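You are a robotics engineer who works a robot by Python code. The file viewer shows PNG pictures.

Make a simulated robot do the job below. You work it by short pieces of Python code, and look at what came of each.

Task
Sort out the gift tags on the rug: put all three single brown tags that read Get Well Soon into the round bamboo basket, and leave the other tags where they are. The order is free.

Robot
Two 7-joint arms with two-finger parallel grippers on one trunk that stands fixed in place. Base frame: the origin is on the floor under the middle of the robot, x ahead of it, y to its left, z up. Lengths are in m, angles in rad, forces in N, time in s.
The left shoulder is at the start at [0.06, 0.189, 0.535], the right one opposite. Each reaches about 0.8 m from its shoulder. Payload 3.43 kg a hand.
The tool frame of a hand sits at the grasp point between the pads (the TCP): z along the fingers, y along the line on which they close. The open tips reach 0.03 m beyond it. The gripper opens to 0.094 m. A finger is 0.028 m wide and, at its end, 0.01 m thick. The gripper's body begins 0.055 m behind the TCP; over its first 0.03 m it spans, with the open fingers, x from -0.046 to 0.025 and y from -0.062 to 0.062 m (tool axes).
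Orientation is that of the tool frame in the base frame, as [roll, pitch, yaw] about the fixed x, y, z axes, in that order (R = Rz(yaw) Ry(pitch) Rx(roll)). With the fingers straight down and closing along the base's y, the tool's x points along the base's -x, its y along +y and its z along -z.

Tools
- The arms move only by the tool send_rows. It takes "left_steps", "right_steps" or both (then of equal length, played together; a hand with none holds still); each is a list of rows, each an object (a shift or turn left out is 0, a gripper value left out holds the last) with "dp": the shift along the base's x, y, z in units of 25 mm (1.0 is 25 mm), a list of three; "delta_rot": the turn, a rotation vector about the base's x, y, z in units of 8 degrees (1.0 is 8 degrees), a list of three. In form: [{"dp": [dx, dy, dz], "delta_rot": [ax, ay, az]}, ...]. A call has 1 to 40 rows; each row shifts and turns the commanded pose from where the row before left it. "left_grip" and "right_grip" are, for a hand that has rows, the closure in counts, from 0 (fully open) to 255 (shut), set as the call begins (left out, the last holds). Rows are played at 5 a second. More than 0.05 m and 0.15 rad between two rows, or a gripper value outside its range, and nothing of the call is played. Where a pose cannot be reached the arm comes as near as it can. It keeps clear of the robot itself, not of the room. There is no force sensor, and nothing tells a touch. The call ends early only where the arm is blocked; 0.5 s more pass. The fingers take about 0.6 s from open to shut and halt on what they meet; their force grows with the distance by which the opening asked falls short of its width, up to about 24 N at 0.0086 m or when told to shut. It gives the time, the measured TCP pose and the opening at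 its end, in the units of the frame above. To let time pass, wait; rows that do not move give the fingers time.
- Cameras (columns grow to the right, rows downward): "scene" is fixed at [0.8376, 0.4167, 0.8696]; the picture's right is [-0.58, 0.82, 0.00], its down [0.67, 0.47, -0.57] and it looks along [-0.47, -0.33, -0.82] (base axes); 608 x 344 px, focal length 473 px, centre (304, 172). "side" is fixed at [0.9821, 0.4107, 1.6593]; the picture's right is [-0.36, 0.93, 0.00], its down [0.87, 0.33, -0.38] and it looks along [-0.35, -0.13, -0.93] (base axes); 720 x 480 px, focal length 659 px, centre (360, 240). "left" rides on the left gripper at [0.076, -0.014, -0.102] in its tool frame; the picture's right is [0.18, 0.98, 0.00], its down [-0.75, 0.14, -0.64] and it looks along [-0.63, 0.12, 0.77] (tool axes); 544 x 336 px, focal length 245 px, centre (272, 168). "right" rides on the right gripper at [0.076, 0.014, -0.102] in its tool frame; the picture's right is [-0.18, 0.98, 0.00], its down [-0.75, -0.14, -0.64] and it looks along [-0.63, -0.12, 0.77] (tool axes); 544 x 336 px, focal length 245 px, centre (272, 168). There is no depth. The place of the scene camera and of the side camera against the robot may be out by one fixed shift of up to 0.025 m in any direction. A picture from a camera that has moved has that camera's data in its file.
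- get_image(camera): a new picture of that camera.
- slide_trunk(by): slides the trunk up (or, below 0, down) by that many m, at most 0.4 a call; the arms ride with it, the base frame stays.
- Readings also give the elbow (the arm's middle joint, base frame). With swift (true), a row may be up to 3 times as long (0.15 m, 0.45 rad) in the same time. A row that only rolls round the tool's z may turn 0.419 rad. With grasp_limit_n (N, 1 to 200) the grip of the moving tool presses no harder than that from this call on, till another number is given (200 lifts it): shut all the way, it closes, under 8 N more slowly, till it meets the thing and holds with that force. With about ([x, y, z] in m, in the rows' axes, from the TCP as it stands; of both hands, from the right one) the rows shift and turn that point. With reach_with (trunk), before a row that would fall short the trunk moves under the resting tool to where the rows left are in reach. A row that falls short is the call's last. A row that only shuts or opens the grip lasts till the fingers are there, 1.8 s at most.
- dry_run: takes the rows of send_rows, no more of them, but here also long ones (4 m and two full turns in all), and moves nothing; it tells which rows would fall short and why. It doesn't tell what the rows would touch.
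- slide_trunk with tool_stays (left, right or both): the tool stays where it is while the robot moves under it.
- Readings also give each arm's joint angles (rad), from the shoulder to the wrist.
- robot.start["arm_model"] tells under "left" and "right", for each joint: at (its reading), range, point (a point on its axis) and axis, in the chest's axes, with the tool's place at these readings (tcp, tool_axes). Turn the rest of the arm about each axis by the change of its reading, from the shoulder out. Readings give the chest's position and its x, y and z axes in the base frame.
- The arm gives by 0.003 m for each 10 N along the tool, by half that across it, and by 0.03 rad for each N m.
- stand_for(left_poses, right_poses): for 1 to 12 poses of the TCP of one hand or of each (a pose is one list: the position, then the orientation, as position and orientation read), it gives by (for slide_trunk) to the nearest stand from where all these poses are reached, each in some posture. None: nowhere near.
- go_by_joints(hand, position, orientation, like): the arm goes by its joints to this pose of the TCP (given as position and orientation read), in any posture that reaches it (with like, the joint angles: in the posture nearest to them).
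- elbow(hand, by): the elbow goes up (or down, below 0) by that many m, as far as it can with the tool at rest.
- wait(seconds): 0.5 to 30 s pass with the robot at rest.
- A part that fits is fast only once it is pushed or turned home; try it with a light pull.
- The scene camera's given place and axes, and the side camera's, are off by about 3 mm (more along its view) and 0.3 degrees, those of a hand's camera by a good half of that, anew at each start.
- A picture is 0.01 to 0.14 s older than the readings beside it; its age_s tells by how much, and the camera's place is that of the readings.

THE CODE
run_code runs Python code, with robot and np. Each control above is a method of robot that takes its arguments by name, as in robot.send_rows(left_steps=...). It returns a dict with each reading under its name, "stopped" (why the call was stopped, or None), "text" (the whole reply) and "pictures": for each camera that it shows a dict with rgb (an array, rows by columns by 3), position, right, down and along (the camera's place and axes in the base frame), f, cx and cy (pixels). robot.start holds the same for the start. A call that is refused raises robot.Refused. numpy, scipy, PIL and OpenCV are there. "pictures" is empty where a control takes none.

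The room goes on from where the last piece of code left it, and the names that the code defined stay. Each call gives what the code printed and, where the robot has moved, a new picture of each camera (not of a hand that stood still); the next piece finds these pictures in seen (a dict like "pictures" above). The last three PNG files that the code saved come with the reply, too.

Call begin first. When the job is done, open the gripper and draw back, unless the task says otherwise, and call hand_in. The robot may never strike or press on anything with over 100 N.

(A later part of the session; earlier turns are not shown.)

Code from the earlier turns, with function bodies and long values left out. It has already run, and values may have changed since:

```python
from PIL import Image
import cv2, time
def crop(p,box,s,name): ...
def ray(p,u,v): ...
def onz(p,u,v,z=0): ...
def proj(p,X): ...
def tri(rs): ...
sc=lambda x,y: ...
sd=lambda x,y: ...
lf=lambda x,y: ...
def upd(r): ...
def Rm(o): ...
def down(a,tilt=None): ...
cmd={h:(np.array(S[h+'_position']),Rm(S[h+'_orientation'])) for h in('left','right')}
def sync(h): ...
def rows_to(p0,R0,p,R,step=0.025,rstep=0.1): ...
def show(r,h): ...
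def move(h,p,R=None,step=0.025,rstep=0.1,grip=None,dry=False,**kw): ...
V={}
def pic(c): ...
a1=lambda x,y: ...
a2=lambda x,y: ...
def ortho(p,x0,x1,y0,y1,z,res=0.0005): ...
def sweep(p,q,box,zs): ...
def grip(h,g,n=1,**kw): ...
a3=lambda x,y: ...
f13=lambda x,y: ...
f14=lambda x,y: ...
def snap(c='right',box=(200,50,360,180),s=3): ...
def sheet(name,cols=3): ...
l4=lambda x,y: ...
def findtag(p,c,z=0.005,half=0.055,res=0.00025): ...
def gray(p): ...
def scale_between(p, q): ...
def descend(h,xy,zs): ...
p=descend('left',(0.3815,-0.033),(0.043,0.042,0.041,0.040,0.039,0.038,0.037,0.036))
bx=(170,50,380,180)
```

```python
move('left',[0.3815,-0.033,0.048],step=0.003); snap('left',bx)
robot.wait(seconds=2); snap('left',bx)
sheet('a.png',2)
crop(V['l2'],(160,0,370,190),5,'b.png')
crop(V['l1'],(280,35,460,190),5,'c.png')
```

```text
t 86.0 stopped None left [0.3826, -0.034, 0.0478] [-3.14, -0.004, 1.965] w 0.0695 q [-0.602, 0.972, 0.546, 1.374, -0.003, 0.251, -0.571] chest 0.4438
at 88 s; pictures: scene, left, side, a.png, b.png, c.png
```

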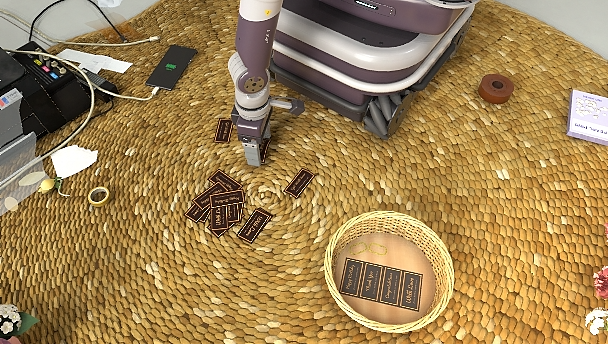

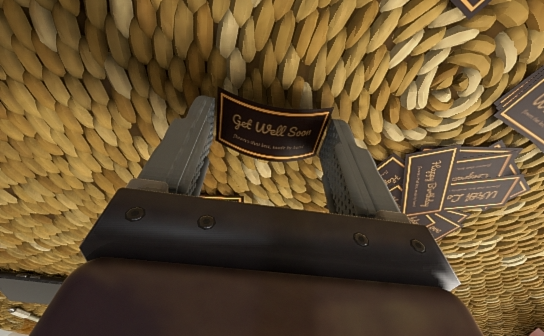

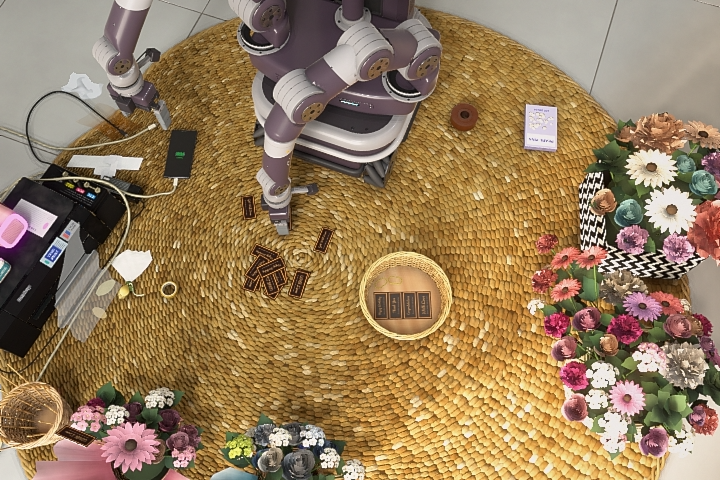

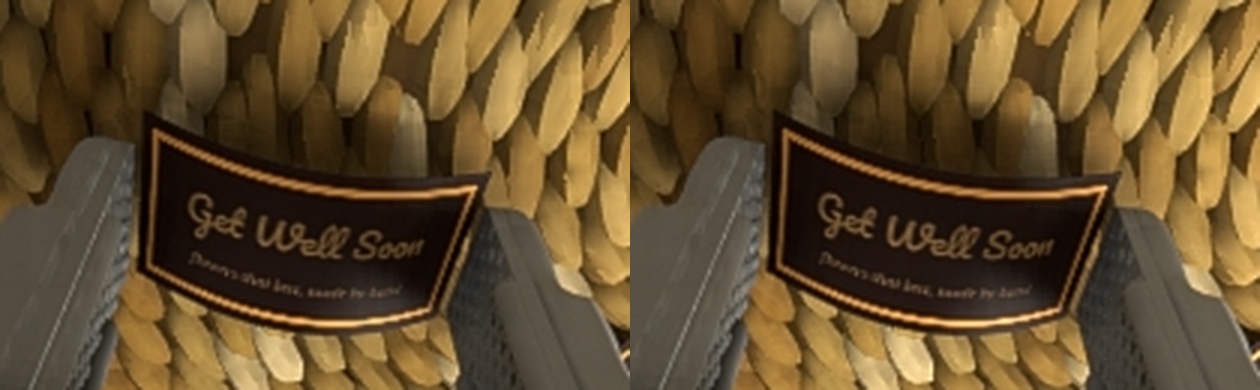

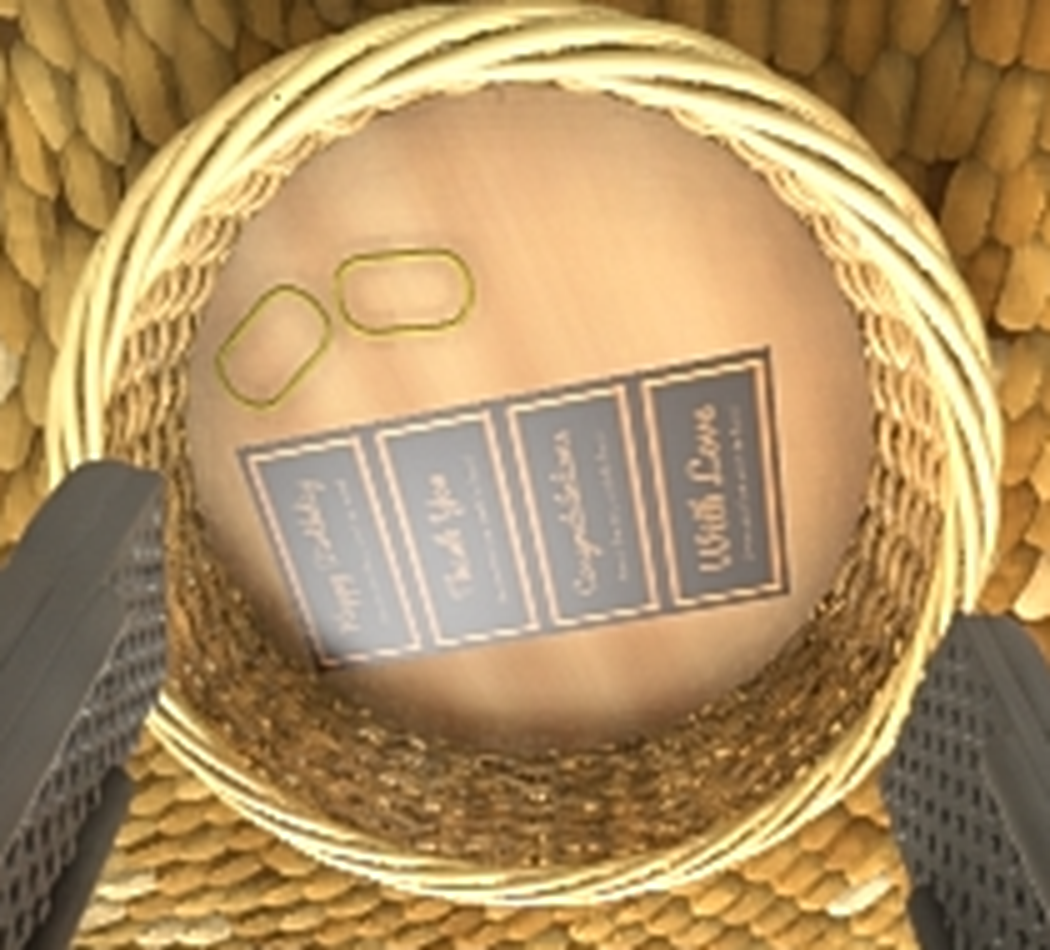

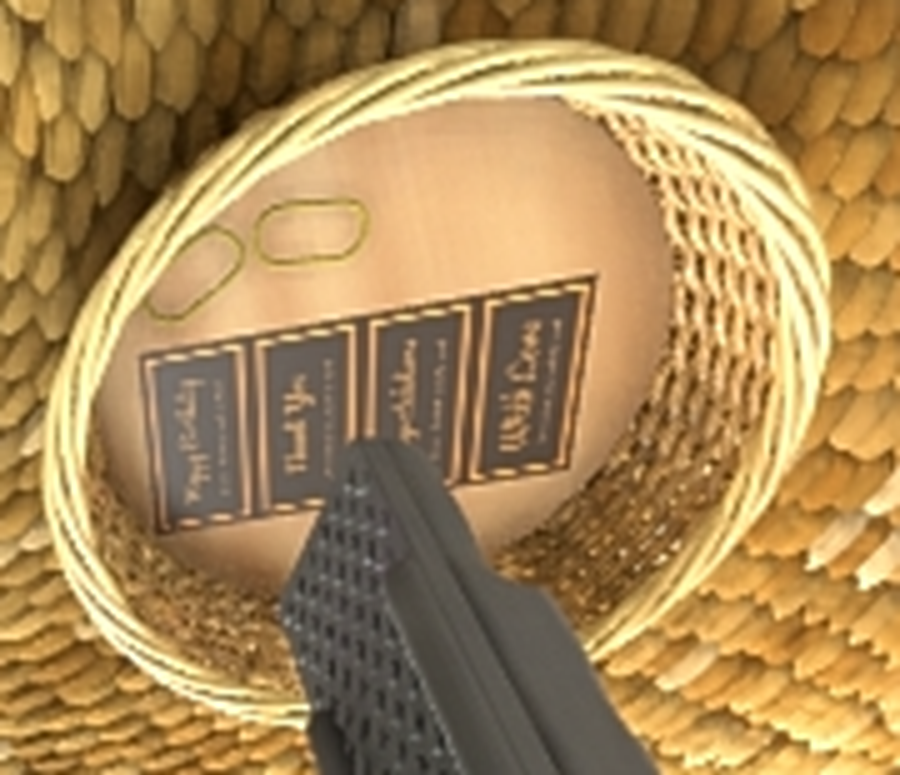

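```python
g2=lambda x,y:(160+x/5,y/5); g1=lambda x,y:(280+x/5,35+y/5)
for q2,q1 in zip([(238,448),(770,346),(790,595),(323,675)],[(138,356),(598,274),(569,470),(160,536)]):
    print(tri([ray(V['l2'],*g2(*q2)),ray(V['l1'],*g1(*q1))]))
def circ(pts):
    pts=np.array(pts)[:,:2]; A=np.c_[2*pts,np.ones(len(pts))]; s=np.linalg.lstsq(A,(pts**2).sum(1),rcond=None)[0]
    return s[:2],np.sqrt(s[2]+s[0]**2+s[1]**2)
for z in (0.06,0.07,0.08,0.09):
    print(z,circ([onz(V['l2'],*g2(*q),z) for q in [(520,2),(48,420),(1003,450),(540,905),(150,155),(880,178),(880,755),(250,810)]]),
      circ([onz(V['l1'],*g1(*q),z) for q in [(520,40),(44,440),(831,290),(280,725),(180,195),(750,115),(730,535),(100,640)]]))
print('floor',circ([onz(V['l2'],*g2(*q),0.012) for q in [(186,400),(875,430),(550,750),(245,220),(800,225),(800,620),(300,650)]]))
im=ortho(V['l2'],0.34,0.64,0.19,0.49,0.012,0.0003)
im=np.ascontiguousarray(im)
for x in np.arange(0.35,0.64,0.05):
    cv2.line(im,(0,int((x-0.34)/0.0003)),(1000,int((x-0.34)/0.0003)),(0,0,255),1); cv2.putText(im,'x%.2f'%x,(5,int((x-0.34)/0.0003)-3),0,0.6,(0,0,255),2)
for y in np.arange(0.2,0.49,0.05):
    cv2.line(im,(int((y-0.19)/0.0003),0),(int((y-0.19)/0.0003),1000),(0,0,255),1); cv2.putText(im,'y%.2f'%y,(int((y-0.19)/0.0003)+3,990),0,0.6,(0,0,255),2)
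Image.fromarray(im).save('a.png')
```

```text
(array([0.4937, 0.2624, 0.0091]), [np.float64(0.000911344374476119), np.float64(0.0009113443744761793)])
(array([0.4394, 0.4009, 0.0086]), [np.float64(0.0006171338652650372), np.float64(0.0006171338652650212)])
(array([0.5092, 0.4285, 0.0078]), [np.float64(0.00022167933398401331), np.float64(0.00022167933398412453)])
(array([0.5628, 0.2904, 0.0099]), [np.float64(0.00016671585429464596), np.float64(0.00016671585429460232)])
0.06 (array([0.4864, 0.3441]), np.float64(0.11669346335445745)) (array([0.4877, 0.3437]), np.float64(0.1163497239122036))
0.07 (array([0.4813, 0.3435]), np.float64(0.11255979479780082)) (array([0.4828, 0.3384]), np.float64(0.11285678713909611))
0.08 (array([0.4762, 0.3429]), np.float64(0.10842612624114134)) (array([0.4779, 0.3332]), np.float64(0.10936385036598933))
0.09 (array([0.4711, 0.3423]), np.float64(0.10429245768448135)) (array([0.473, 0.328]), np.float64(0.10587091359288295))
floor (array([0.4835, 0.344 ]), np.float64(0.09449807664348071))
at 88 s; pictures: a.png
```

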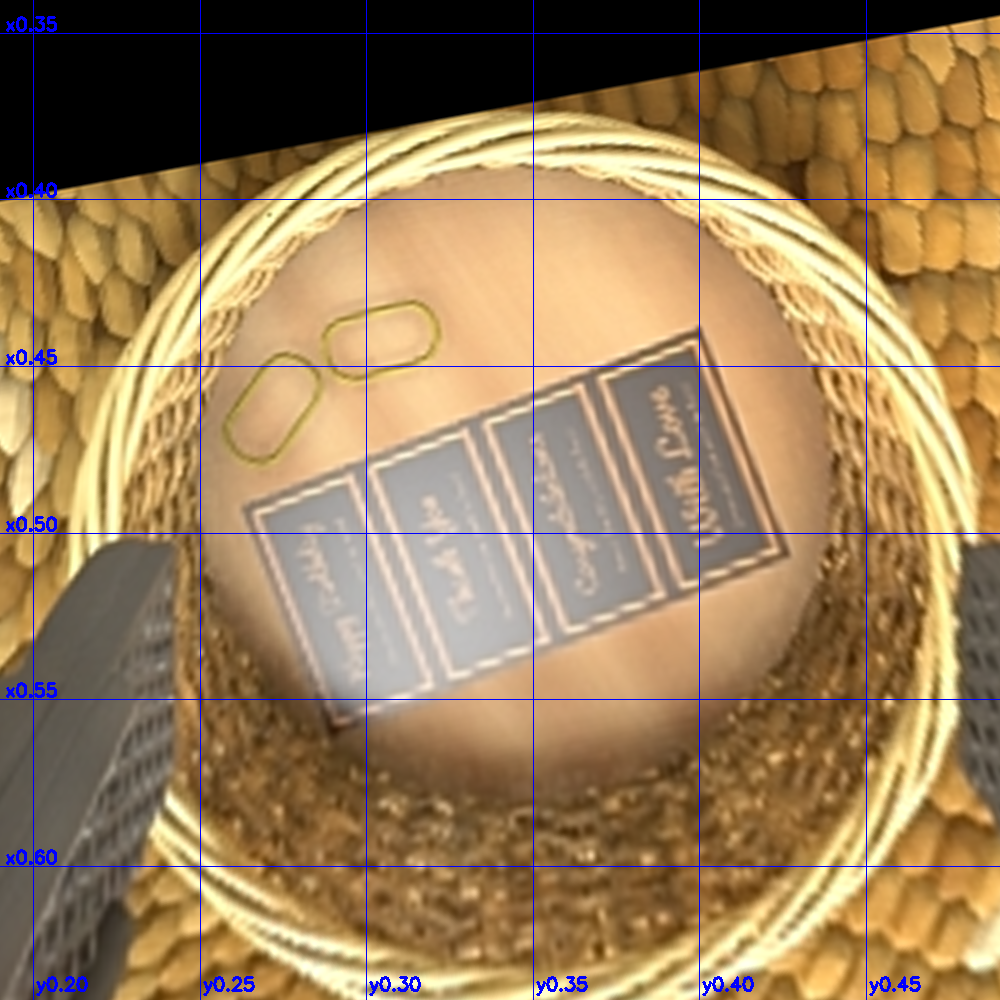

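```python
move('left',[0.3815,-0.033,0.075],step=0.008)
move('left',[0.38,0.16,0.13],down(-0.4),step=0.012,rstep=0.06); snap('left',bx)
move('left',[0.446,0.350,0.13],down(0),step=0.012,rstep=0.06); snap('left',bx)
move('left',[0.446,0.350,0.075],step=0.008); snap('left',bx)
snap('scene',(315,170,465,340),2)
sheet('a.png',2)
```

```text
t 89.0 stopped None left [0.3813, -0.0327, 0.0759] [-3.14, -0.004, 1.965] w 0.0695 q [-0.602, 0.887, 0.55, 1.436, -0.003, 0.272, -0.572] chest 0.4438
t 92.8 stopped None left [0.3813, 0.1633, 0.1304] [-3.14, -0.001, 2.743] w 0.0695 q [-0.084, 0.578, 0.651, 1.763, 0.005, 0.15, -0.323] chest 0.4438
t 96.6 stopped None left [0.4474, 0.3526, 0.1288] [-3.138, -0.005, 3.139] w 0.0695 q [0.4, 0.805, 0.478, 1.429, 0.003, 0.433, -0.403] chest 0.4438
t 98.3 stopped None left [0.4468, 0.3534, 0.0751] [-3.139, -0.005, 3.139] w 0.0695 q [0.4, 0.955, 0.494, 1.33, 0.002, 0.367, -0.403] chest 0.4438
at 98 s; pictures: scene, left, side, a.png
```

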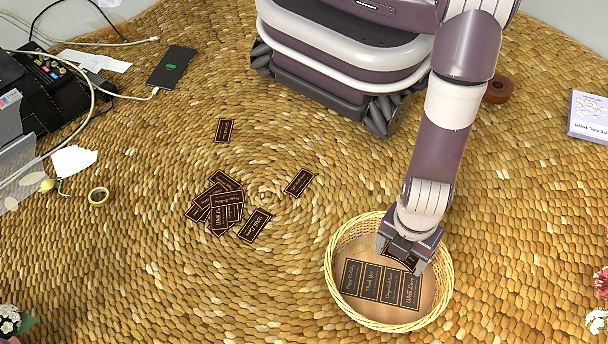

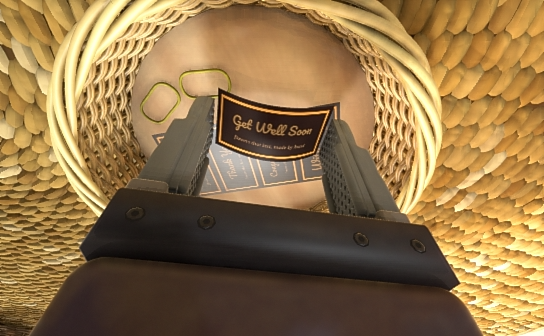

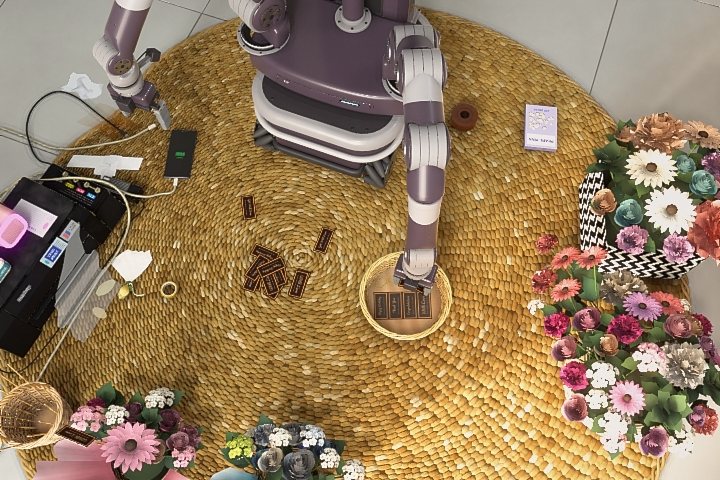

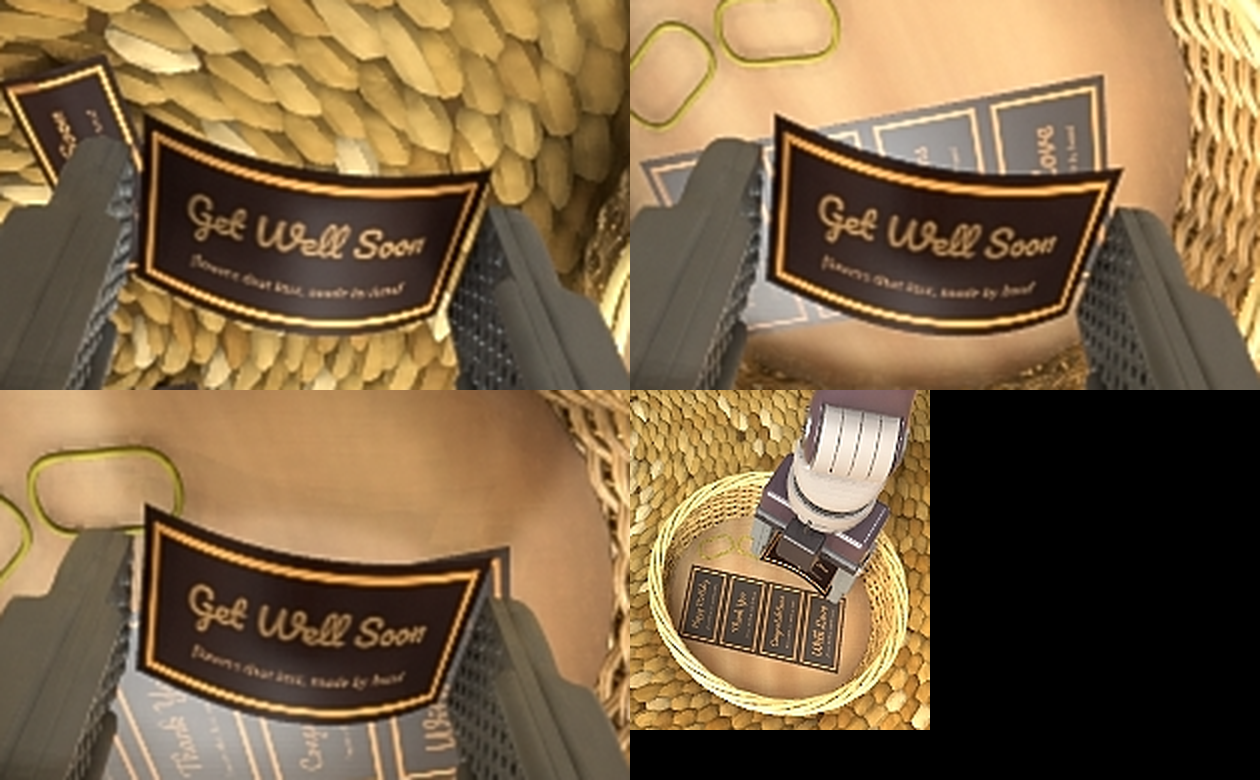

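```python
move('left',[0.446,0.351,0.048],step=0.005); snap('left',bx)
grip('left',52,n=3); snap('left',bx)
grip('left',36,n=3); snap('left',bx)
move('left',[0.446,0.351,0.075],step=0.008); snap('left',bx)
move('left',[0.446,0.351,0.14],step=0.02)
sheet('a.png',2)
```

```text
t 99.9 stopped None left [0.4462, 0.3528, 0.0474] [-3.139, -0.003, 3.139] w 0.0695 q [0.401, 1.04, 0.492, 1.269, 0.0, 0.344, -0.403] chest 0.4438
t 100.9 stopped None left [0.4464, 0.353, 0.0476] [-3.139, -0.005, 3.139] w 0.0749 q [0.401, 1.04, 0.49, 1.267, 0.0, 0.347, -0.403] chest 0.4438
t 101.9 stopped None left [0.4463, 0.3529, 0.0473] [-3.141, -0.007, 3.14] w 0.0808 q [0.401, 1.042, 0.49, 1.265, -0.002, 0.347, -0.401] chest 0.4438
t 103.2 stopped None left [0.4465, 0.3524, 0.0743] [-3.138, -0.005, 3.14] w 0.0808 q [0.401, 0.956, 0.494, 1.326, -0.002, 0.368, -0.401] chest 0.4438
t 104.4 stopped None left [0.4477, 0.3525, 0.1399] [-3.142, -0.001, 3.14] w 0.0808 q [0.4, 0.773, 0.482, 1.442, -0.002, 0.443, -0.398] chest 0.4438
at 104 s; pictures: scene, left, side, a.png
```

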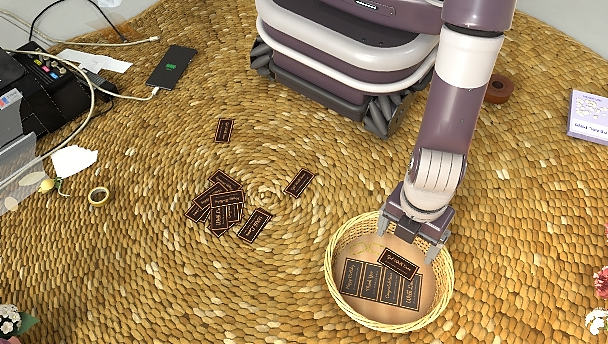

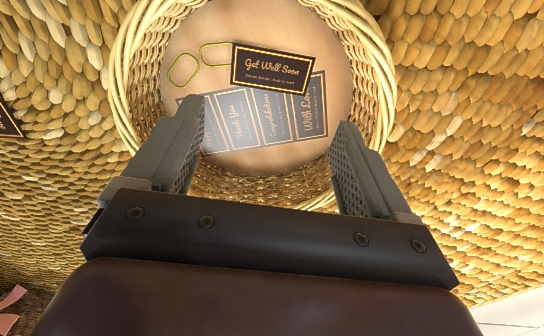

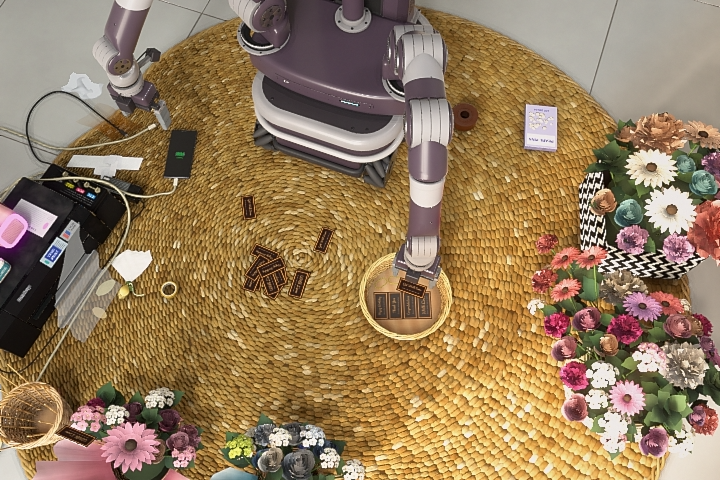

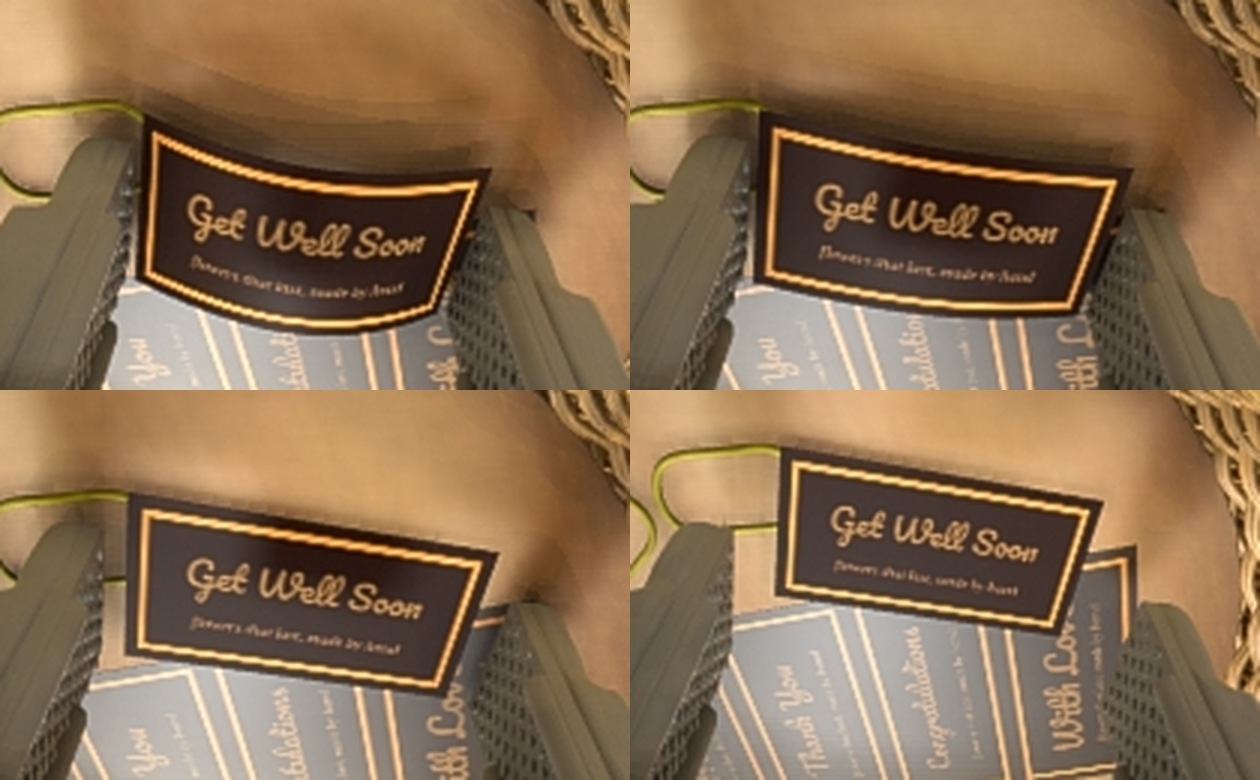

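```python
print(findtag(V['l3'],(0.379,-0.14)))
move('left',[0.39,0.10,0.14],down(-0.5),grip=0,step=0.03)
p0,R0=cmd['left']; Ra=down(np.radians(-60))
print(robot.dry_run(left_steps=rows_to(p0,R0,[0.381,-0.145,0.08],Ra)+rows_to(np.array([0.381,-0.145,0.08]),Ra,[0.381,-0.145,0.036],Ra,0.01))['text'])
move('left',[0.381,-0.145,0.08],Ra); robot.wait(seconds=0.5)
V['l5']=pic('left'); print(findtag(V['l5'],(0.381,-0.145)))
```

```text
(array([ 0.3801, -0.1443]), 29.7, 0.064, 0.0249)
t 106.5 stopped None left [0.3912, 0.1019, 0.1395] [3.139, -0.003, 2.64] w 0.0938 q [-0.26, 0.581, 0.63, 1.707, -0.005, 0.227, -0.236] chest 0.4438
every row is in reach
t 109.1 stopped None left [0.3811, -0.1427, 0.0792] [-3.139, -0.006, 2.095] w 0.0938 q [-0.801, 1.058, 0.412, 1.162, 0.003, 0.513, -0.246] chest 0.4438
(array([ 0.383 , -0.1432]), 29.8, 0.0638, 0.0265)
at 110 s; pictures: scene, left, side
```

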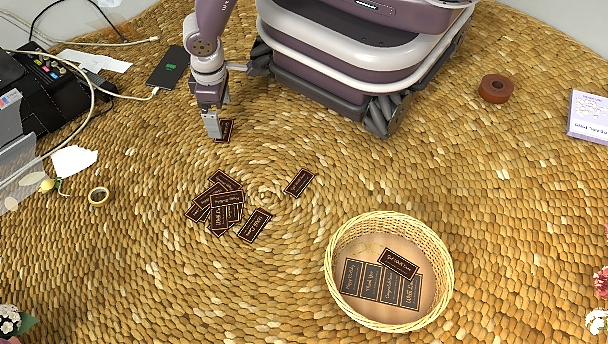

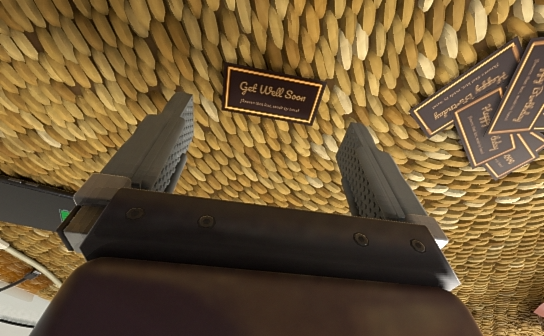

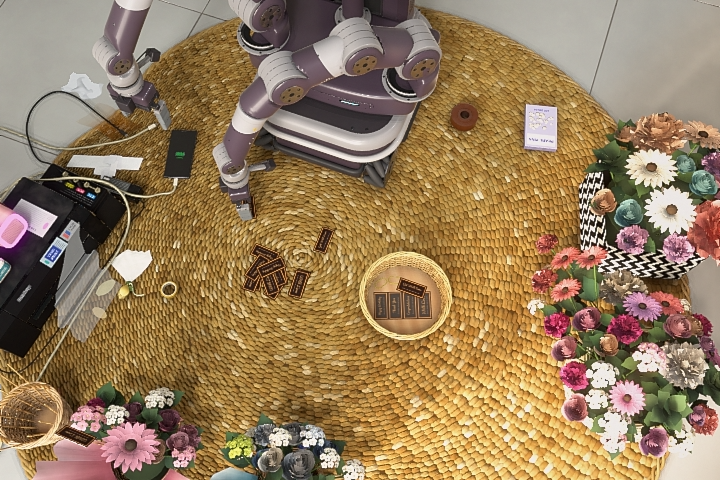

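```python
xy=(0.3818,-0.144)
move('left',[*xy,0.045],down(np.radians(-60.3)),step=0.007)
p=descend('left',xy,(0.042,0.041,0.040,0.039,0.038,0.037,0.036))
snap('left',bx)
grip('left',46,n=3); snap('left',bx)
grip('left',57,n=3); snap('left',bx)
grip('left',67,n=3); snap('left',bx)
sheet('a.png',2)
```

```text
t 111.2 stopped None left [0.383, -0.1433, 0.0435] [-3.137, -0.005, 2.088] w 0.0938 q [-0.796, 1.169, 0.403, 1.08, 0.007, 0.492, -0.262] chest 0.4438
t 111.8 stopped None left [0.3834, -0.1428, 0.0409] [-3.137, -0.003, 2.088] w 0.0938 q [-0.796, 1.176, 0.401, 1.075, 0.007, 0.492, -0.264] chest 0.4438
   cmd 0.042 diff -0.0011 seen dz mm None
t 112.2 stopped None left [0.3839, -0.1425, 0.0407] [-3.137, -0.005, 2.088] w 0.0938 q [-0.796, 1.18, 0.401, 1.072, 0.007, 0.492, -0.264] chest 0.4438
   cmd 0.041 diff -0.0003 seen dz mm 0.82
t 112.7 stopped None left [0.3832, -0.1405, 0.0383] [-3.137, -0.005, 2.088] w 0.0938 q [-0.796, 1.183, 0.401, 1.07, 0.007, 0.49, -0.264] chest 0.4438
   cmd 0.04 diff -0.0017 seen dz mm 0.98
t 113.4 stopped None left [0.3822, -0.1418, 0.0391] [-3.137, -0.003, 2.088] w 0.0938 q [-0.796, 1.189, 0.4, 1.066, 0.007, 0.49, -0.264] chest 0.4438
   cmd 0.039 diff 0.0001 seen dz mm 1.12
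t 113.7 stopped None left [0.3822, -0.1418, 0.039] [-3.138, -0.003, 2.089] w 0.0938 q [-0.796, 1.187, 0.4, 1.066, 0.005, 0.489, -0.262] chest 0.4438
   cmd 0.038 diff 0.001 seen dz mm 0.07
t 115.1 stopped None left [0.3821, -0.1417, 0.039] [-3.14, -0.003, 2.089] w 0.0771 q [-0.798, 1.187, 0.4, 1.068, 0.002, 0.489, -0.26] chest 0.4438
t 115.9 stopped None left [0.382, -0.1415, 0.0389] [-3.14, -0.005, 2.089] w 0.073 q [-0.798, 1.187, 0.4, 1.068, 0.0, 0.489, -0.257] chest 0.4438
t 116.9 stopped None left [0.3822, -0.1418, 0.0389] [-3.141, -0.006, 2.088] w 0.0697 q [-0.798, 1.189, 0.4, 1.066, -0.002, 0.49, -0.255] chest 0.4438
at 117 s; pictures: scene, left, side, a.png
```

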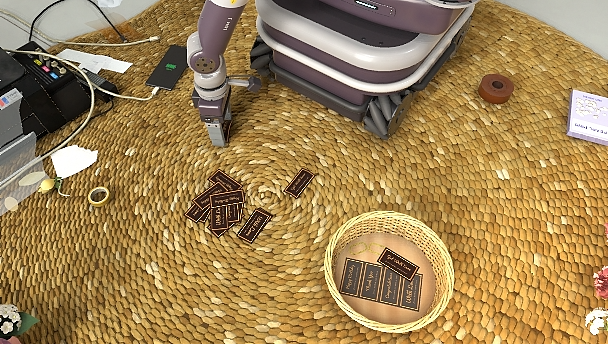

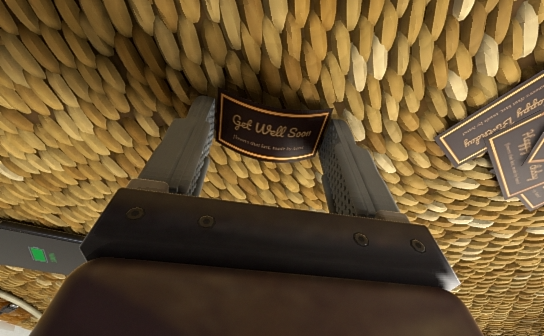

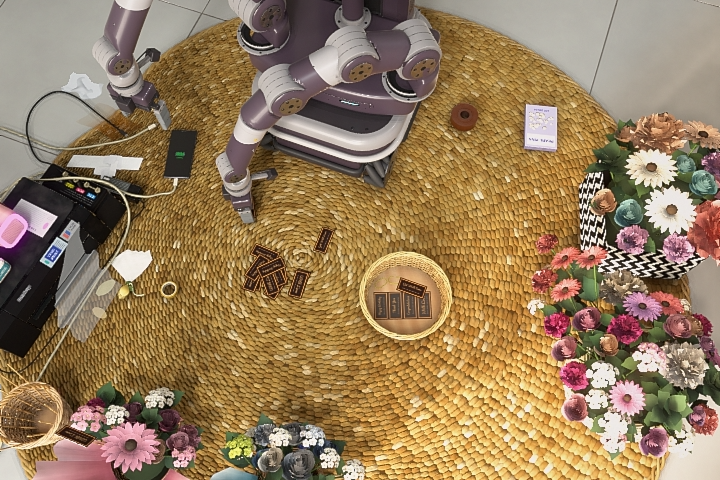

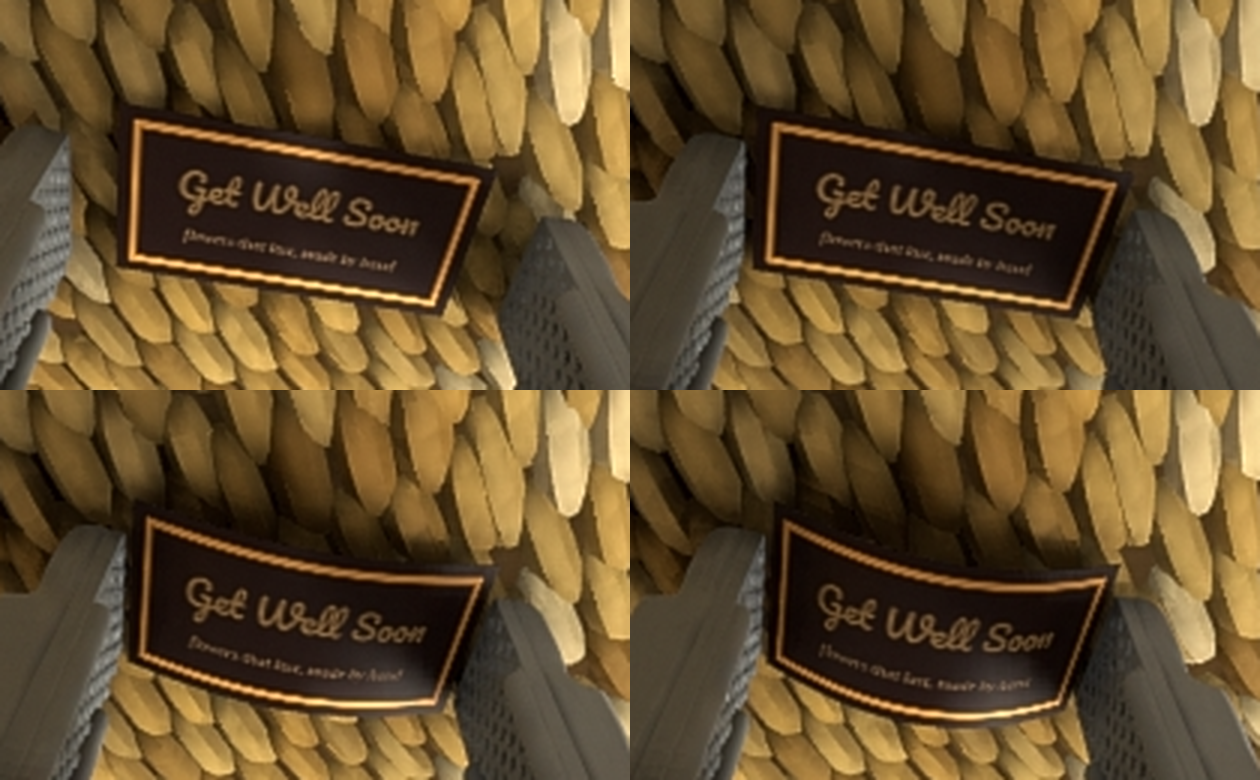

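```python
move('left',[*xy,0.048],step=0.003); snap('left',bx)
move('left',[*xy,0.075],step=0.008)
move('left',[0.38,0.16,0.13],down(-0.4),step=0.012,rstep=0.06); snap('left',bx)
move('left',[0.526,0.345,0.13],down(0),step=0.012,rstep=0.06); snap('left',bx)
move('left',[0.526,0.345,0.047],step=0.008,dry=True)
move('left',[0.526,0.345,0.085],step=0.008); snap('left',bx)
sheet('a.png',2)
```

```text
t 118.0 stopped None left [0.3829, -0.1419, 0.0473] [-3.14, -0.007, 2.087] w 0.0694 q [-0.798, 1.159, 0.403, 1.087, 0.0, 0.496, -0.257] chest 0.4438
t 119.2 stopped None left [0.382, -0.1416, 0.0743] [-3.14, -0.007, 2.087] w 0.0694 q [-0.798, 1.075, 0.412, 1.145, 0.0, 0.515, -0.255] chest 0.4438
t 124.8 stopped None left [0.381, 0.1627, 0.129] [-3.134, -0.002, 2.743] w 0.0694 q [-0.079, 0.564, 0.688, 1.738, 0.028, 0.154, -0.349] chest 0.4438
t 129.2 stopped None left [0.5266, 0.3473, 0.1272] [-3.139, -0.009, -3.14] w 0.0694 q [0.326, 1.025, 0.344, 1.107, 0.0, 0.674, -0.323] chest 0.4438
every row is in reach
t 130.9 stopped None left [0.5255, 0.3453, 0.0838] [-3.141, -0.008, -3.14] w 0.0694 q [0.325, 1.148, 0.34, 1.025, -0.002, 0.632, -0.321] chest 0.4438
at 131 s; pictures: scene, left, side, a.png
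```

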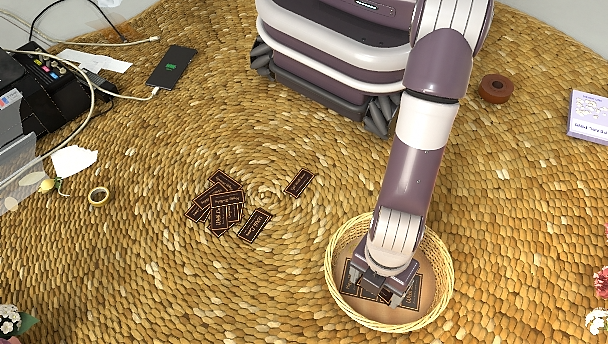

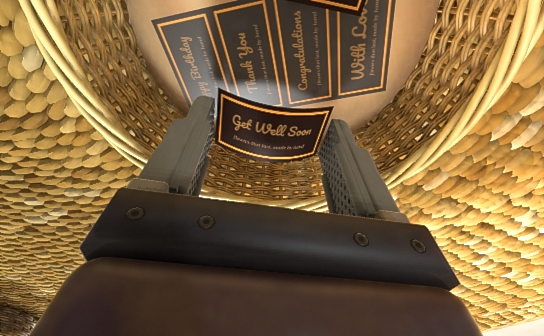

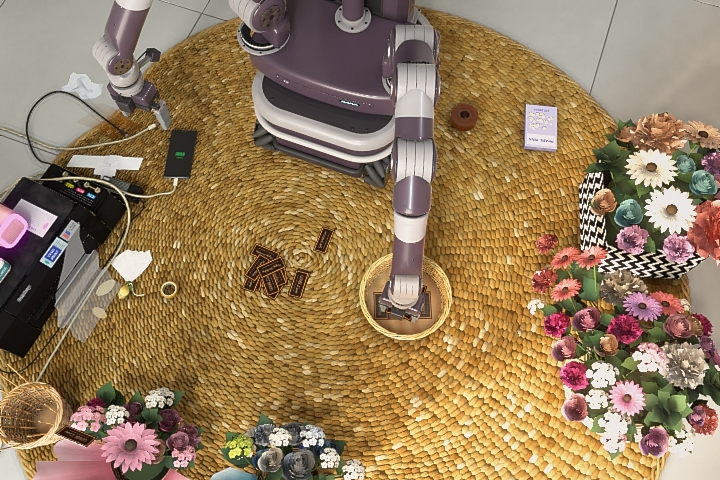

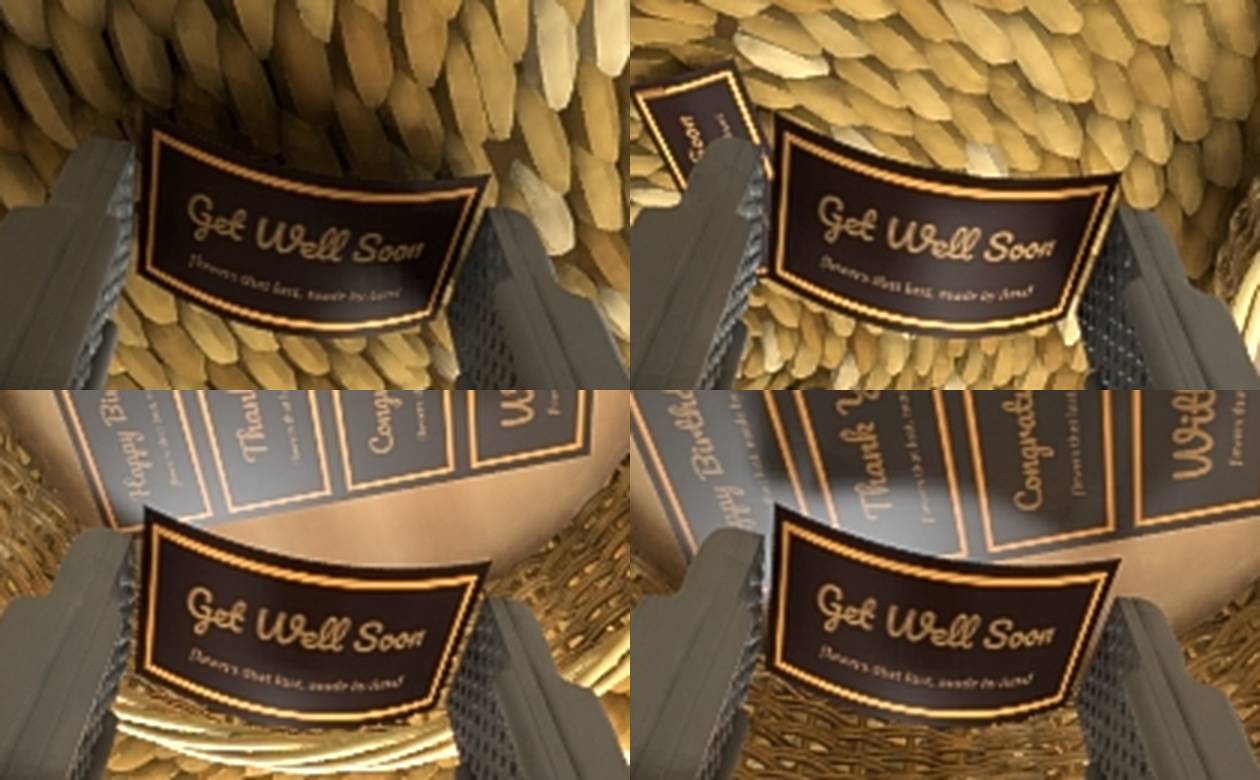

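```python
move('left',[0.528,0.345,0.0485],step=0.005); snap('left',bx)
grip('left',52,n=3)
grip('left',36,n=3); snap('left',bx)
move('left',[0.528,0.345,0.075],step=0.008); snap('left',bx)
move('left',[0.52,0.345,0.14],step=0.02)
move('left',[0.40,0.11,0.14],down(-0.8),grip=0)
move('left',[0.40,0.087,0.075],down(np.radians(-88))); robot.wait(seconds=0.5)
V['l6']=snap('left',bx); print(findtag(V['l6'],(0.40,0.087)))
sheet('a.png',2)
```

```text
t 132.9 stopped None left [0.529, 0.3461, 0.0467] [-3.141, -0.008, -3.14] w 0.0694 q [0.323, 1.276, 0.318, 0.93, -0.002, 0.623, -0.319] chest 0.4438
t 133.6 stopped None left [0.5275, 0.3454, 0.0459] [3.137, 0.0, -3.139] w 0.0746 q [0.321, 1.265, 0.326, 0.941, -0.007, 0.606, -0.314] chest 0.4438
t 134.6 stopped None left [0.5286, 0.3462, 0.0464] [3.139, -0.002, -3.139] w 0.0805 q [0.321, 1.269, 0.323, 0.935, -0.007, 0.611, -0.314] chest 0.4438
t 135.8 stopped None left [0.5283, 0.3445, 0.0732] [3.137, -0.002, -3.139] w 0.0805 q [0.321, 1.182, 0.339, 0.998, -0.007, 0.62, -0.314] chest 0.4438
t 137.0 stopped None left [0.5197, 0.3459, 0.1384] [3.137, 0.0, -3.139] w 0.0805 q [0.328, 0.969, 0.365, 1.15, -0.007, 0.654, -0.321] chest 0.4438
t 139.7 stopped None left [0.3995, 0.1097, 0.1394] [3.135, -0.002, 2.344] w 0.0932 q [-0.23, 0.581, 0.651, 1.662, -0.021, 0.246, -0.545] chest 0.4438
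t 141.7 stopped None left [0.3999, 0.0874, 0.0742] [-3.139, -0.001, 1.605] w 0.0932 q [-0.29, 0.792, 0.667, 1.51, 0.0, 0.173, -1.248] chest 0.4438
(array([0.3987, 0.0842]), 1.2, 0.0652, 0.0264)
at 142 s; pictures: scene, left, side, a.png
```

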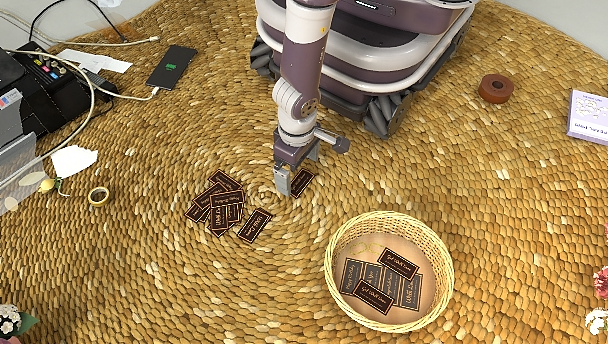

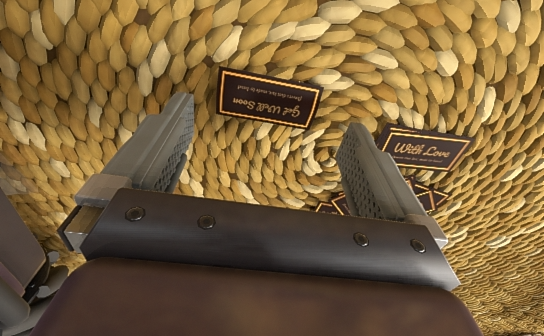

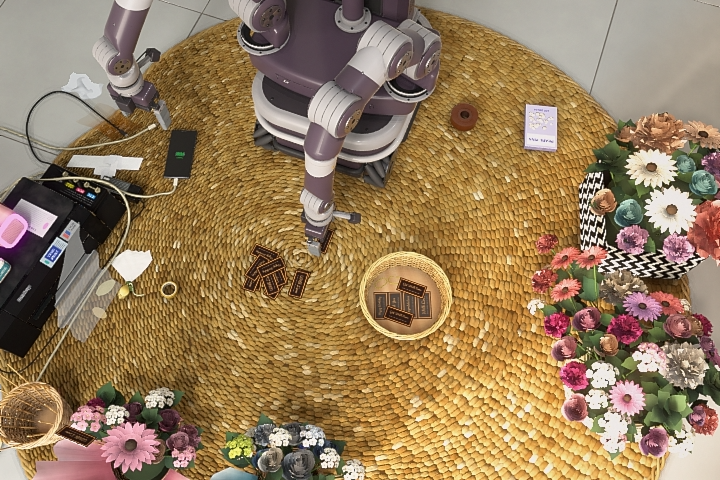

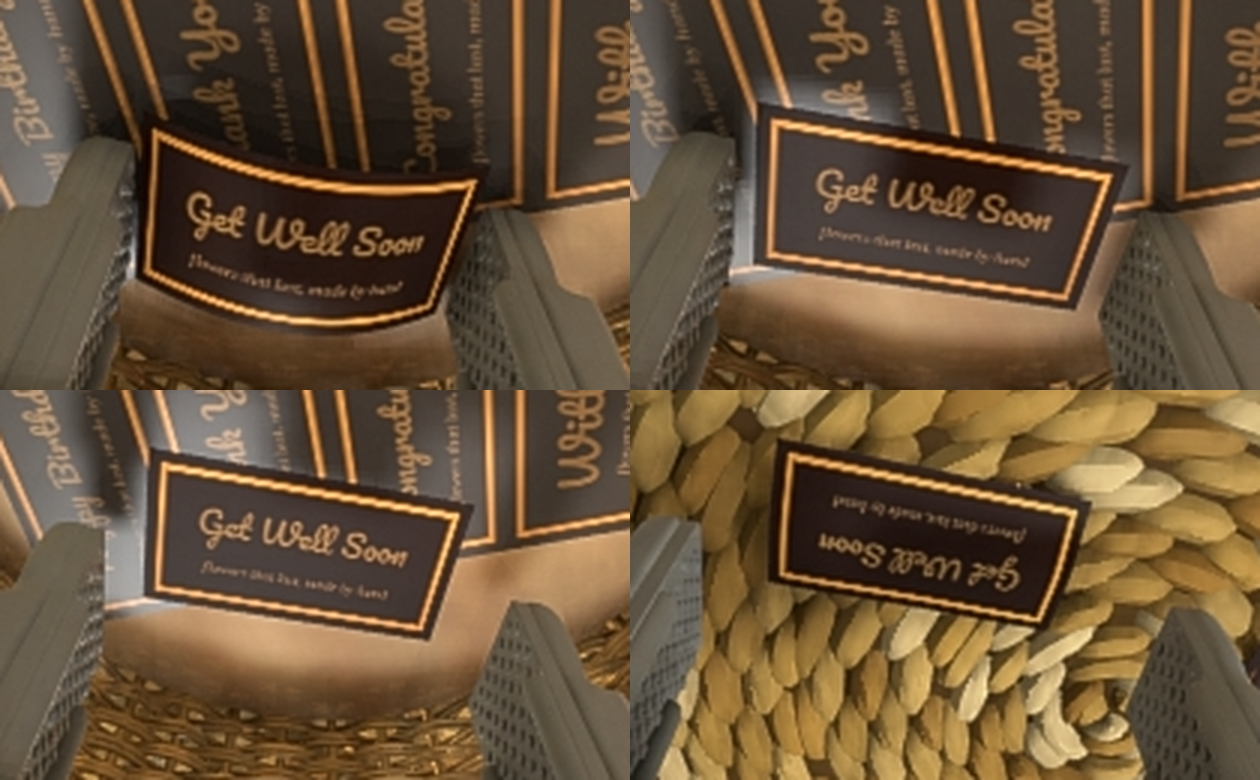

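```python
xy=(0.3985,0.0848)
move('left',[*xy,0.046],down(np.radians(-88.8)),step=0.007)
p=descend('left',xy,(0.043,0.042,0.041,0.040,0.039,0.038,0.037,0.036))
snap('left',bx)
grip('left',43,n=3); snap('left',bx)
grip('left',54,n=3); snap('left',bx)
sheet('a.png',2)
```

```text
t 143.5 stopped None left [0.3999, 0.0857, 0.0447] [-3.139, -0.003, 1.598] w 0.0932 q [-0.297, 0.885, 0.672, 1.442, -0.002, 0.143, -1.246] chest 0.4438
t 144.0 stopped None left [0.399, 0.0853, 0.0415] [-3.141, -0.003, 1.598] w 0.0932 q [-0.297, 0.894, 0.674, 1.436, -0.002, 0.138, -1.244] chest 0.4438
   cmd 0.043 diff -0.0015 seen dz mm None
t 144.5 stopped None left [0.3989, 0.0854, 0.0411] [-3.141, -0.003, 1.598] w 0.0932 q [-0.297, 0.897, 0.674, 1.435, -0.002, 0.136, -1.244] chest 0.4438
   cmd 0.042 diff -0.0009 seen dz mm 0.9
t 144.8 stopped None left [0.3988, 0.0854, 0.0411] [-3.141, -0.003, 1.598] w 0.0932 q [-0.297, 0.897, 0.674, 1.435, -0.002, 0.136, -1.244] chest 0.4438
   cmd 0.041 diff 0.0001 seen dz mm 0.11
t 145.4 stopped None left [0.3973, 0.085, 0.0385] [-3.141, -0.003, 1.598] w 0.0932 q [-0.297, 0.902, 0.674, 1.429, -0.002, 0.134, -1.244] chest 0.4438
   cmd 0.04 diff -0.0015 seen dz mm 1.63
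t 146.0 stopped None left [0.3978, 0.0854, 0.038] [3.142, 0.001, 1.596] w 0.0932 q [-0.295, 0.904, 0.675, 1.428, 0.002, 0.133, -1.251] chest 0.4438
   cmd 0.039 diff -0.001 seen dz mm 0.3
t 146.3 stopped None left [0.3993, 0.0848, 0.0372] [3.142, 0.001, 1.596] w 0.0932 q [-0.295, 0.904, 0.674, 1.428, -0.002, 0.133, -1.248] chest 0.4438
   cmd 0.038 diff -0.0008 seen dz mm 0.05
t 146.6 stopped None left [0.3996, 0.0848, 0.0372] [3.142, 0.001, 1.596] w 0.0933 q [-0.295, 0.906, 0.674, 1.426, 0.003, 0.134, -1.253] chest 0.4439
   cmd 0.037 diff 0.0002 seen dz mm 0.14
t 147.0 stopped None left [0.3996, 0.0848, 0.0372] [3.142, 0.001, 1.596] w 0.0932 q [-0.295, 0.906, 0.674, 1.426, 0.003, 0.134, -1.253] chest 0.4439
   cmd 0.036 diff 0.0012 seen dz mm 0.05
t 148.0 stopped None left [0.4007, 0.0856, 0.0379] [3.142, 0.001, 1.596] w 0.0777 q [-0.295, 0.908, 0.672, 1.422, 0.005, 0.138, -1.255] chest 0.4438
t 148.8 stopped None left [0.4006, 0.0856, 0.0379] [3.142, 0.001, 1.594] w 0.075 q [-0.295, 0.908, 0.672, 1.424, 0.003, 0.138, -1.255] chest 0.4438
at 149 s; pictures: scene, left, side, a.png
```

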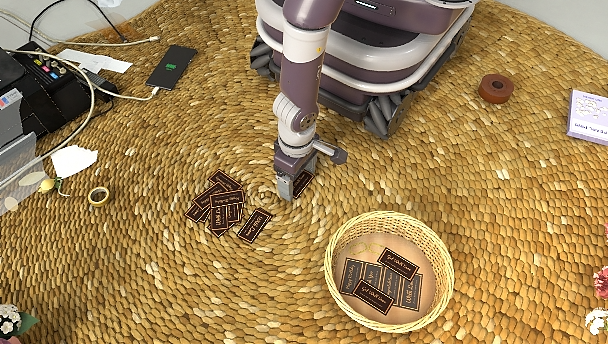

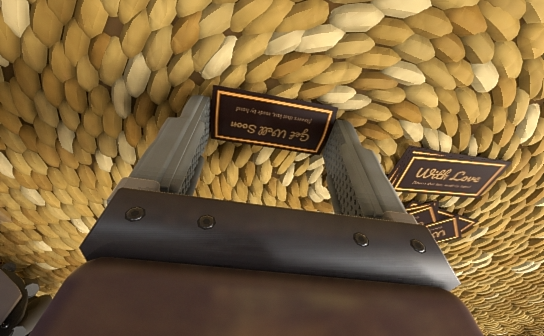

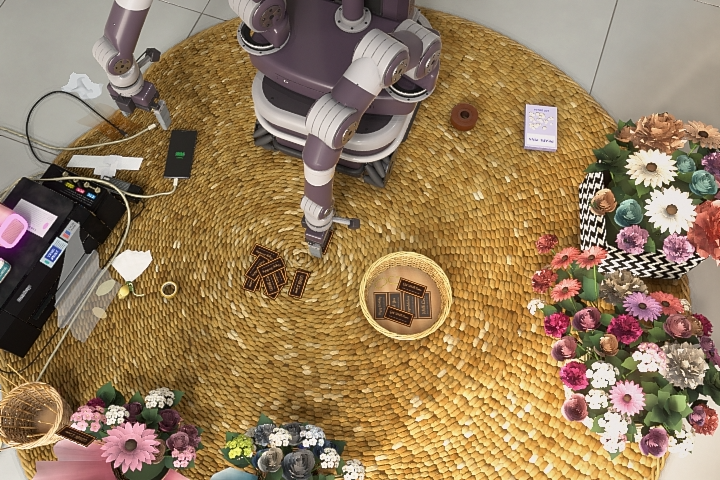

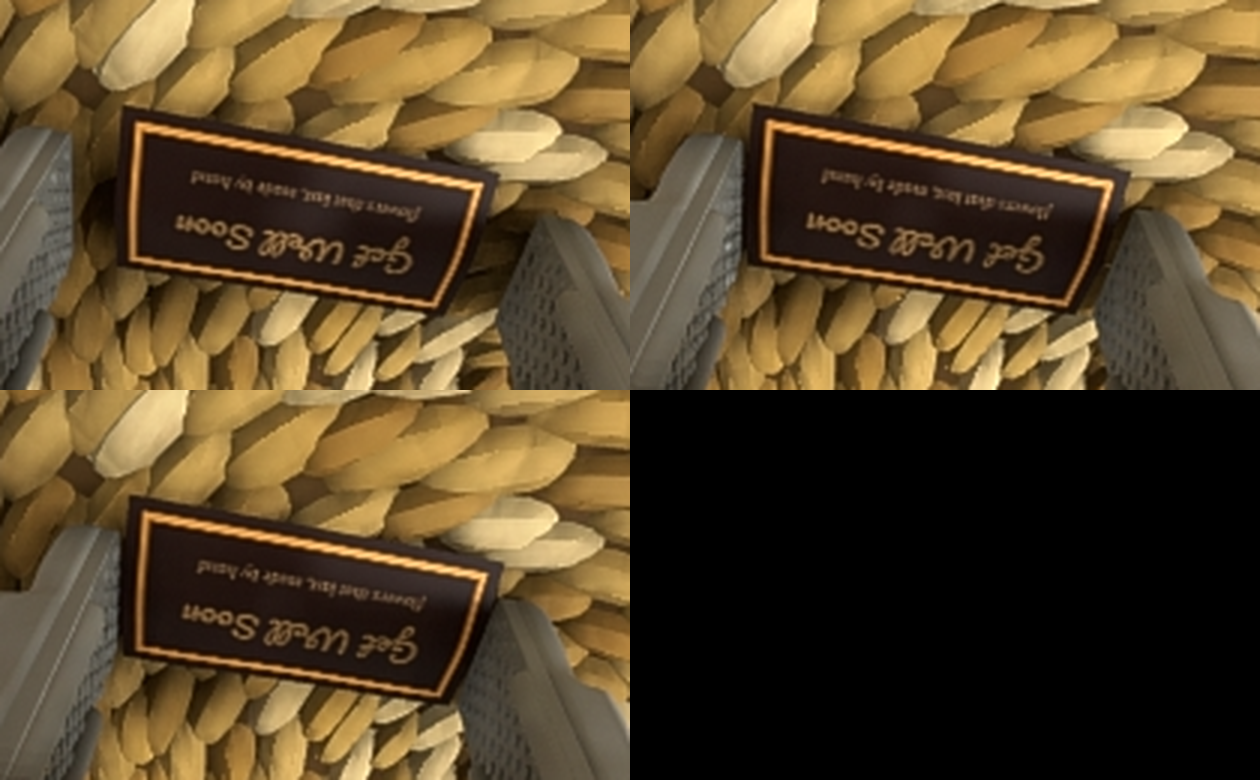

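```python
move('left',[*xy,0.040],step=0.002); snap('left',bx)
move('left',[*xy,0.050],step=0.003); snap('left',bx)
robot.wait(seconds=2); snap('left',bx)
snap('scene',(265,140,335,210),5)
sheet('a.png',2)
```

```text
t 149.6 stopped None left [0.3984, 0.0859, 0.0378] [3.142, 0.001, 1.596] w 0.0751 q [-0.297, 0.902, 0.675, 1.429, 0.002, 0.133, -1.25] chest 0.4436
t 150.7 stopped None left [0.3978, 0.0846, 0.0492] [3.142, 0.001, 1.596] w 0.0751 q [-0.295, 0.869, 0.675, 1.454, -0.002, 0.143, -1.248] chest 0.4438
at 153 s; pictures: scene, left, side, a.png
```

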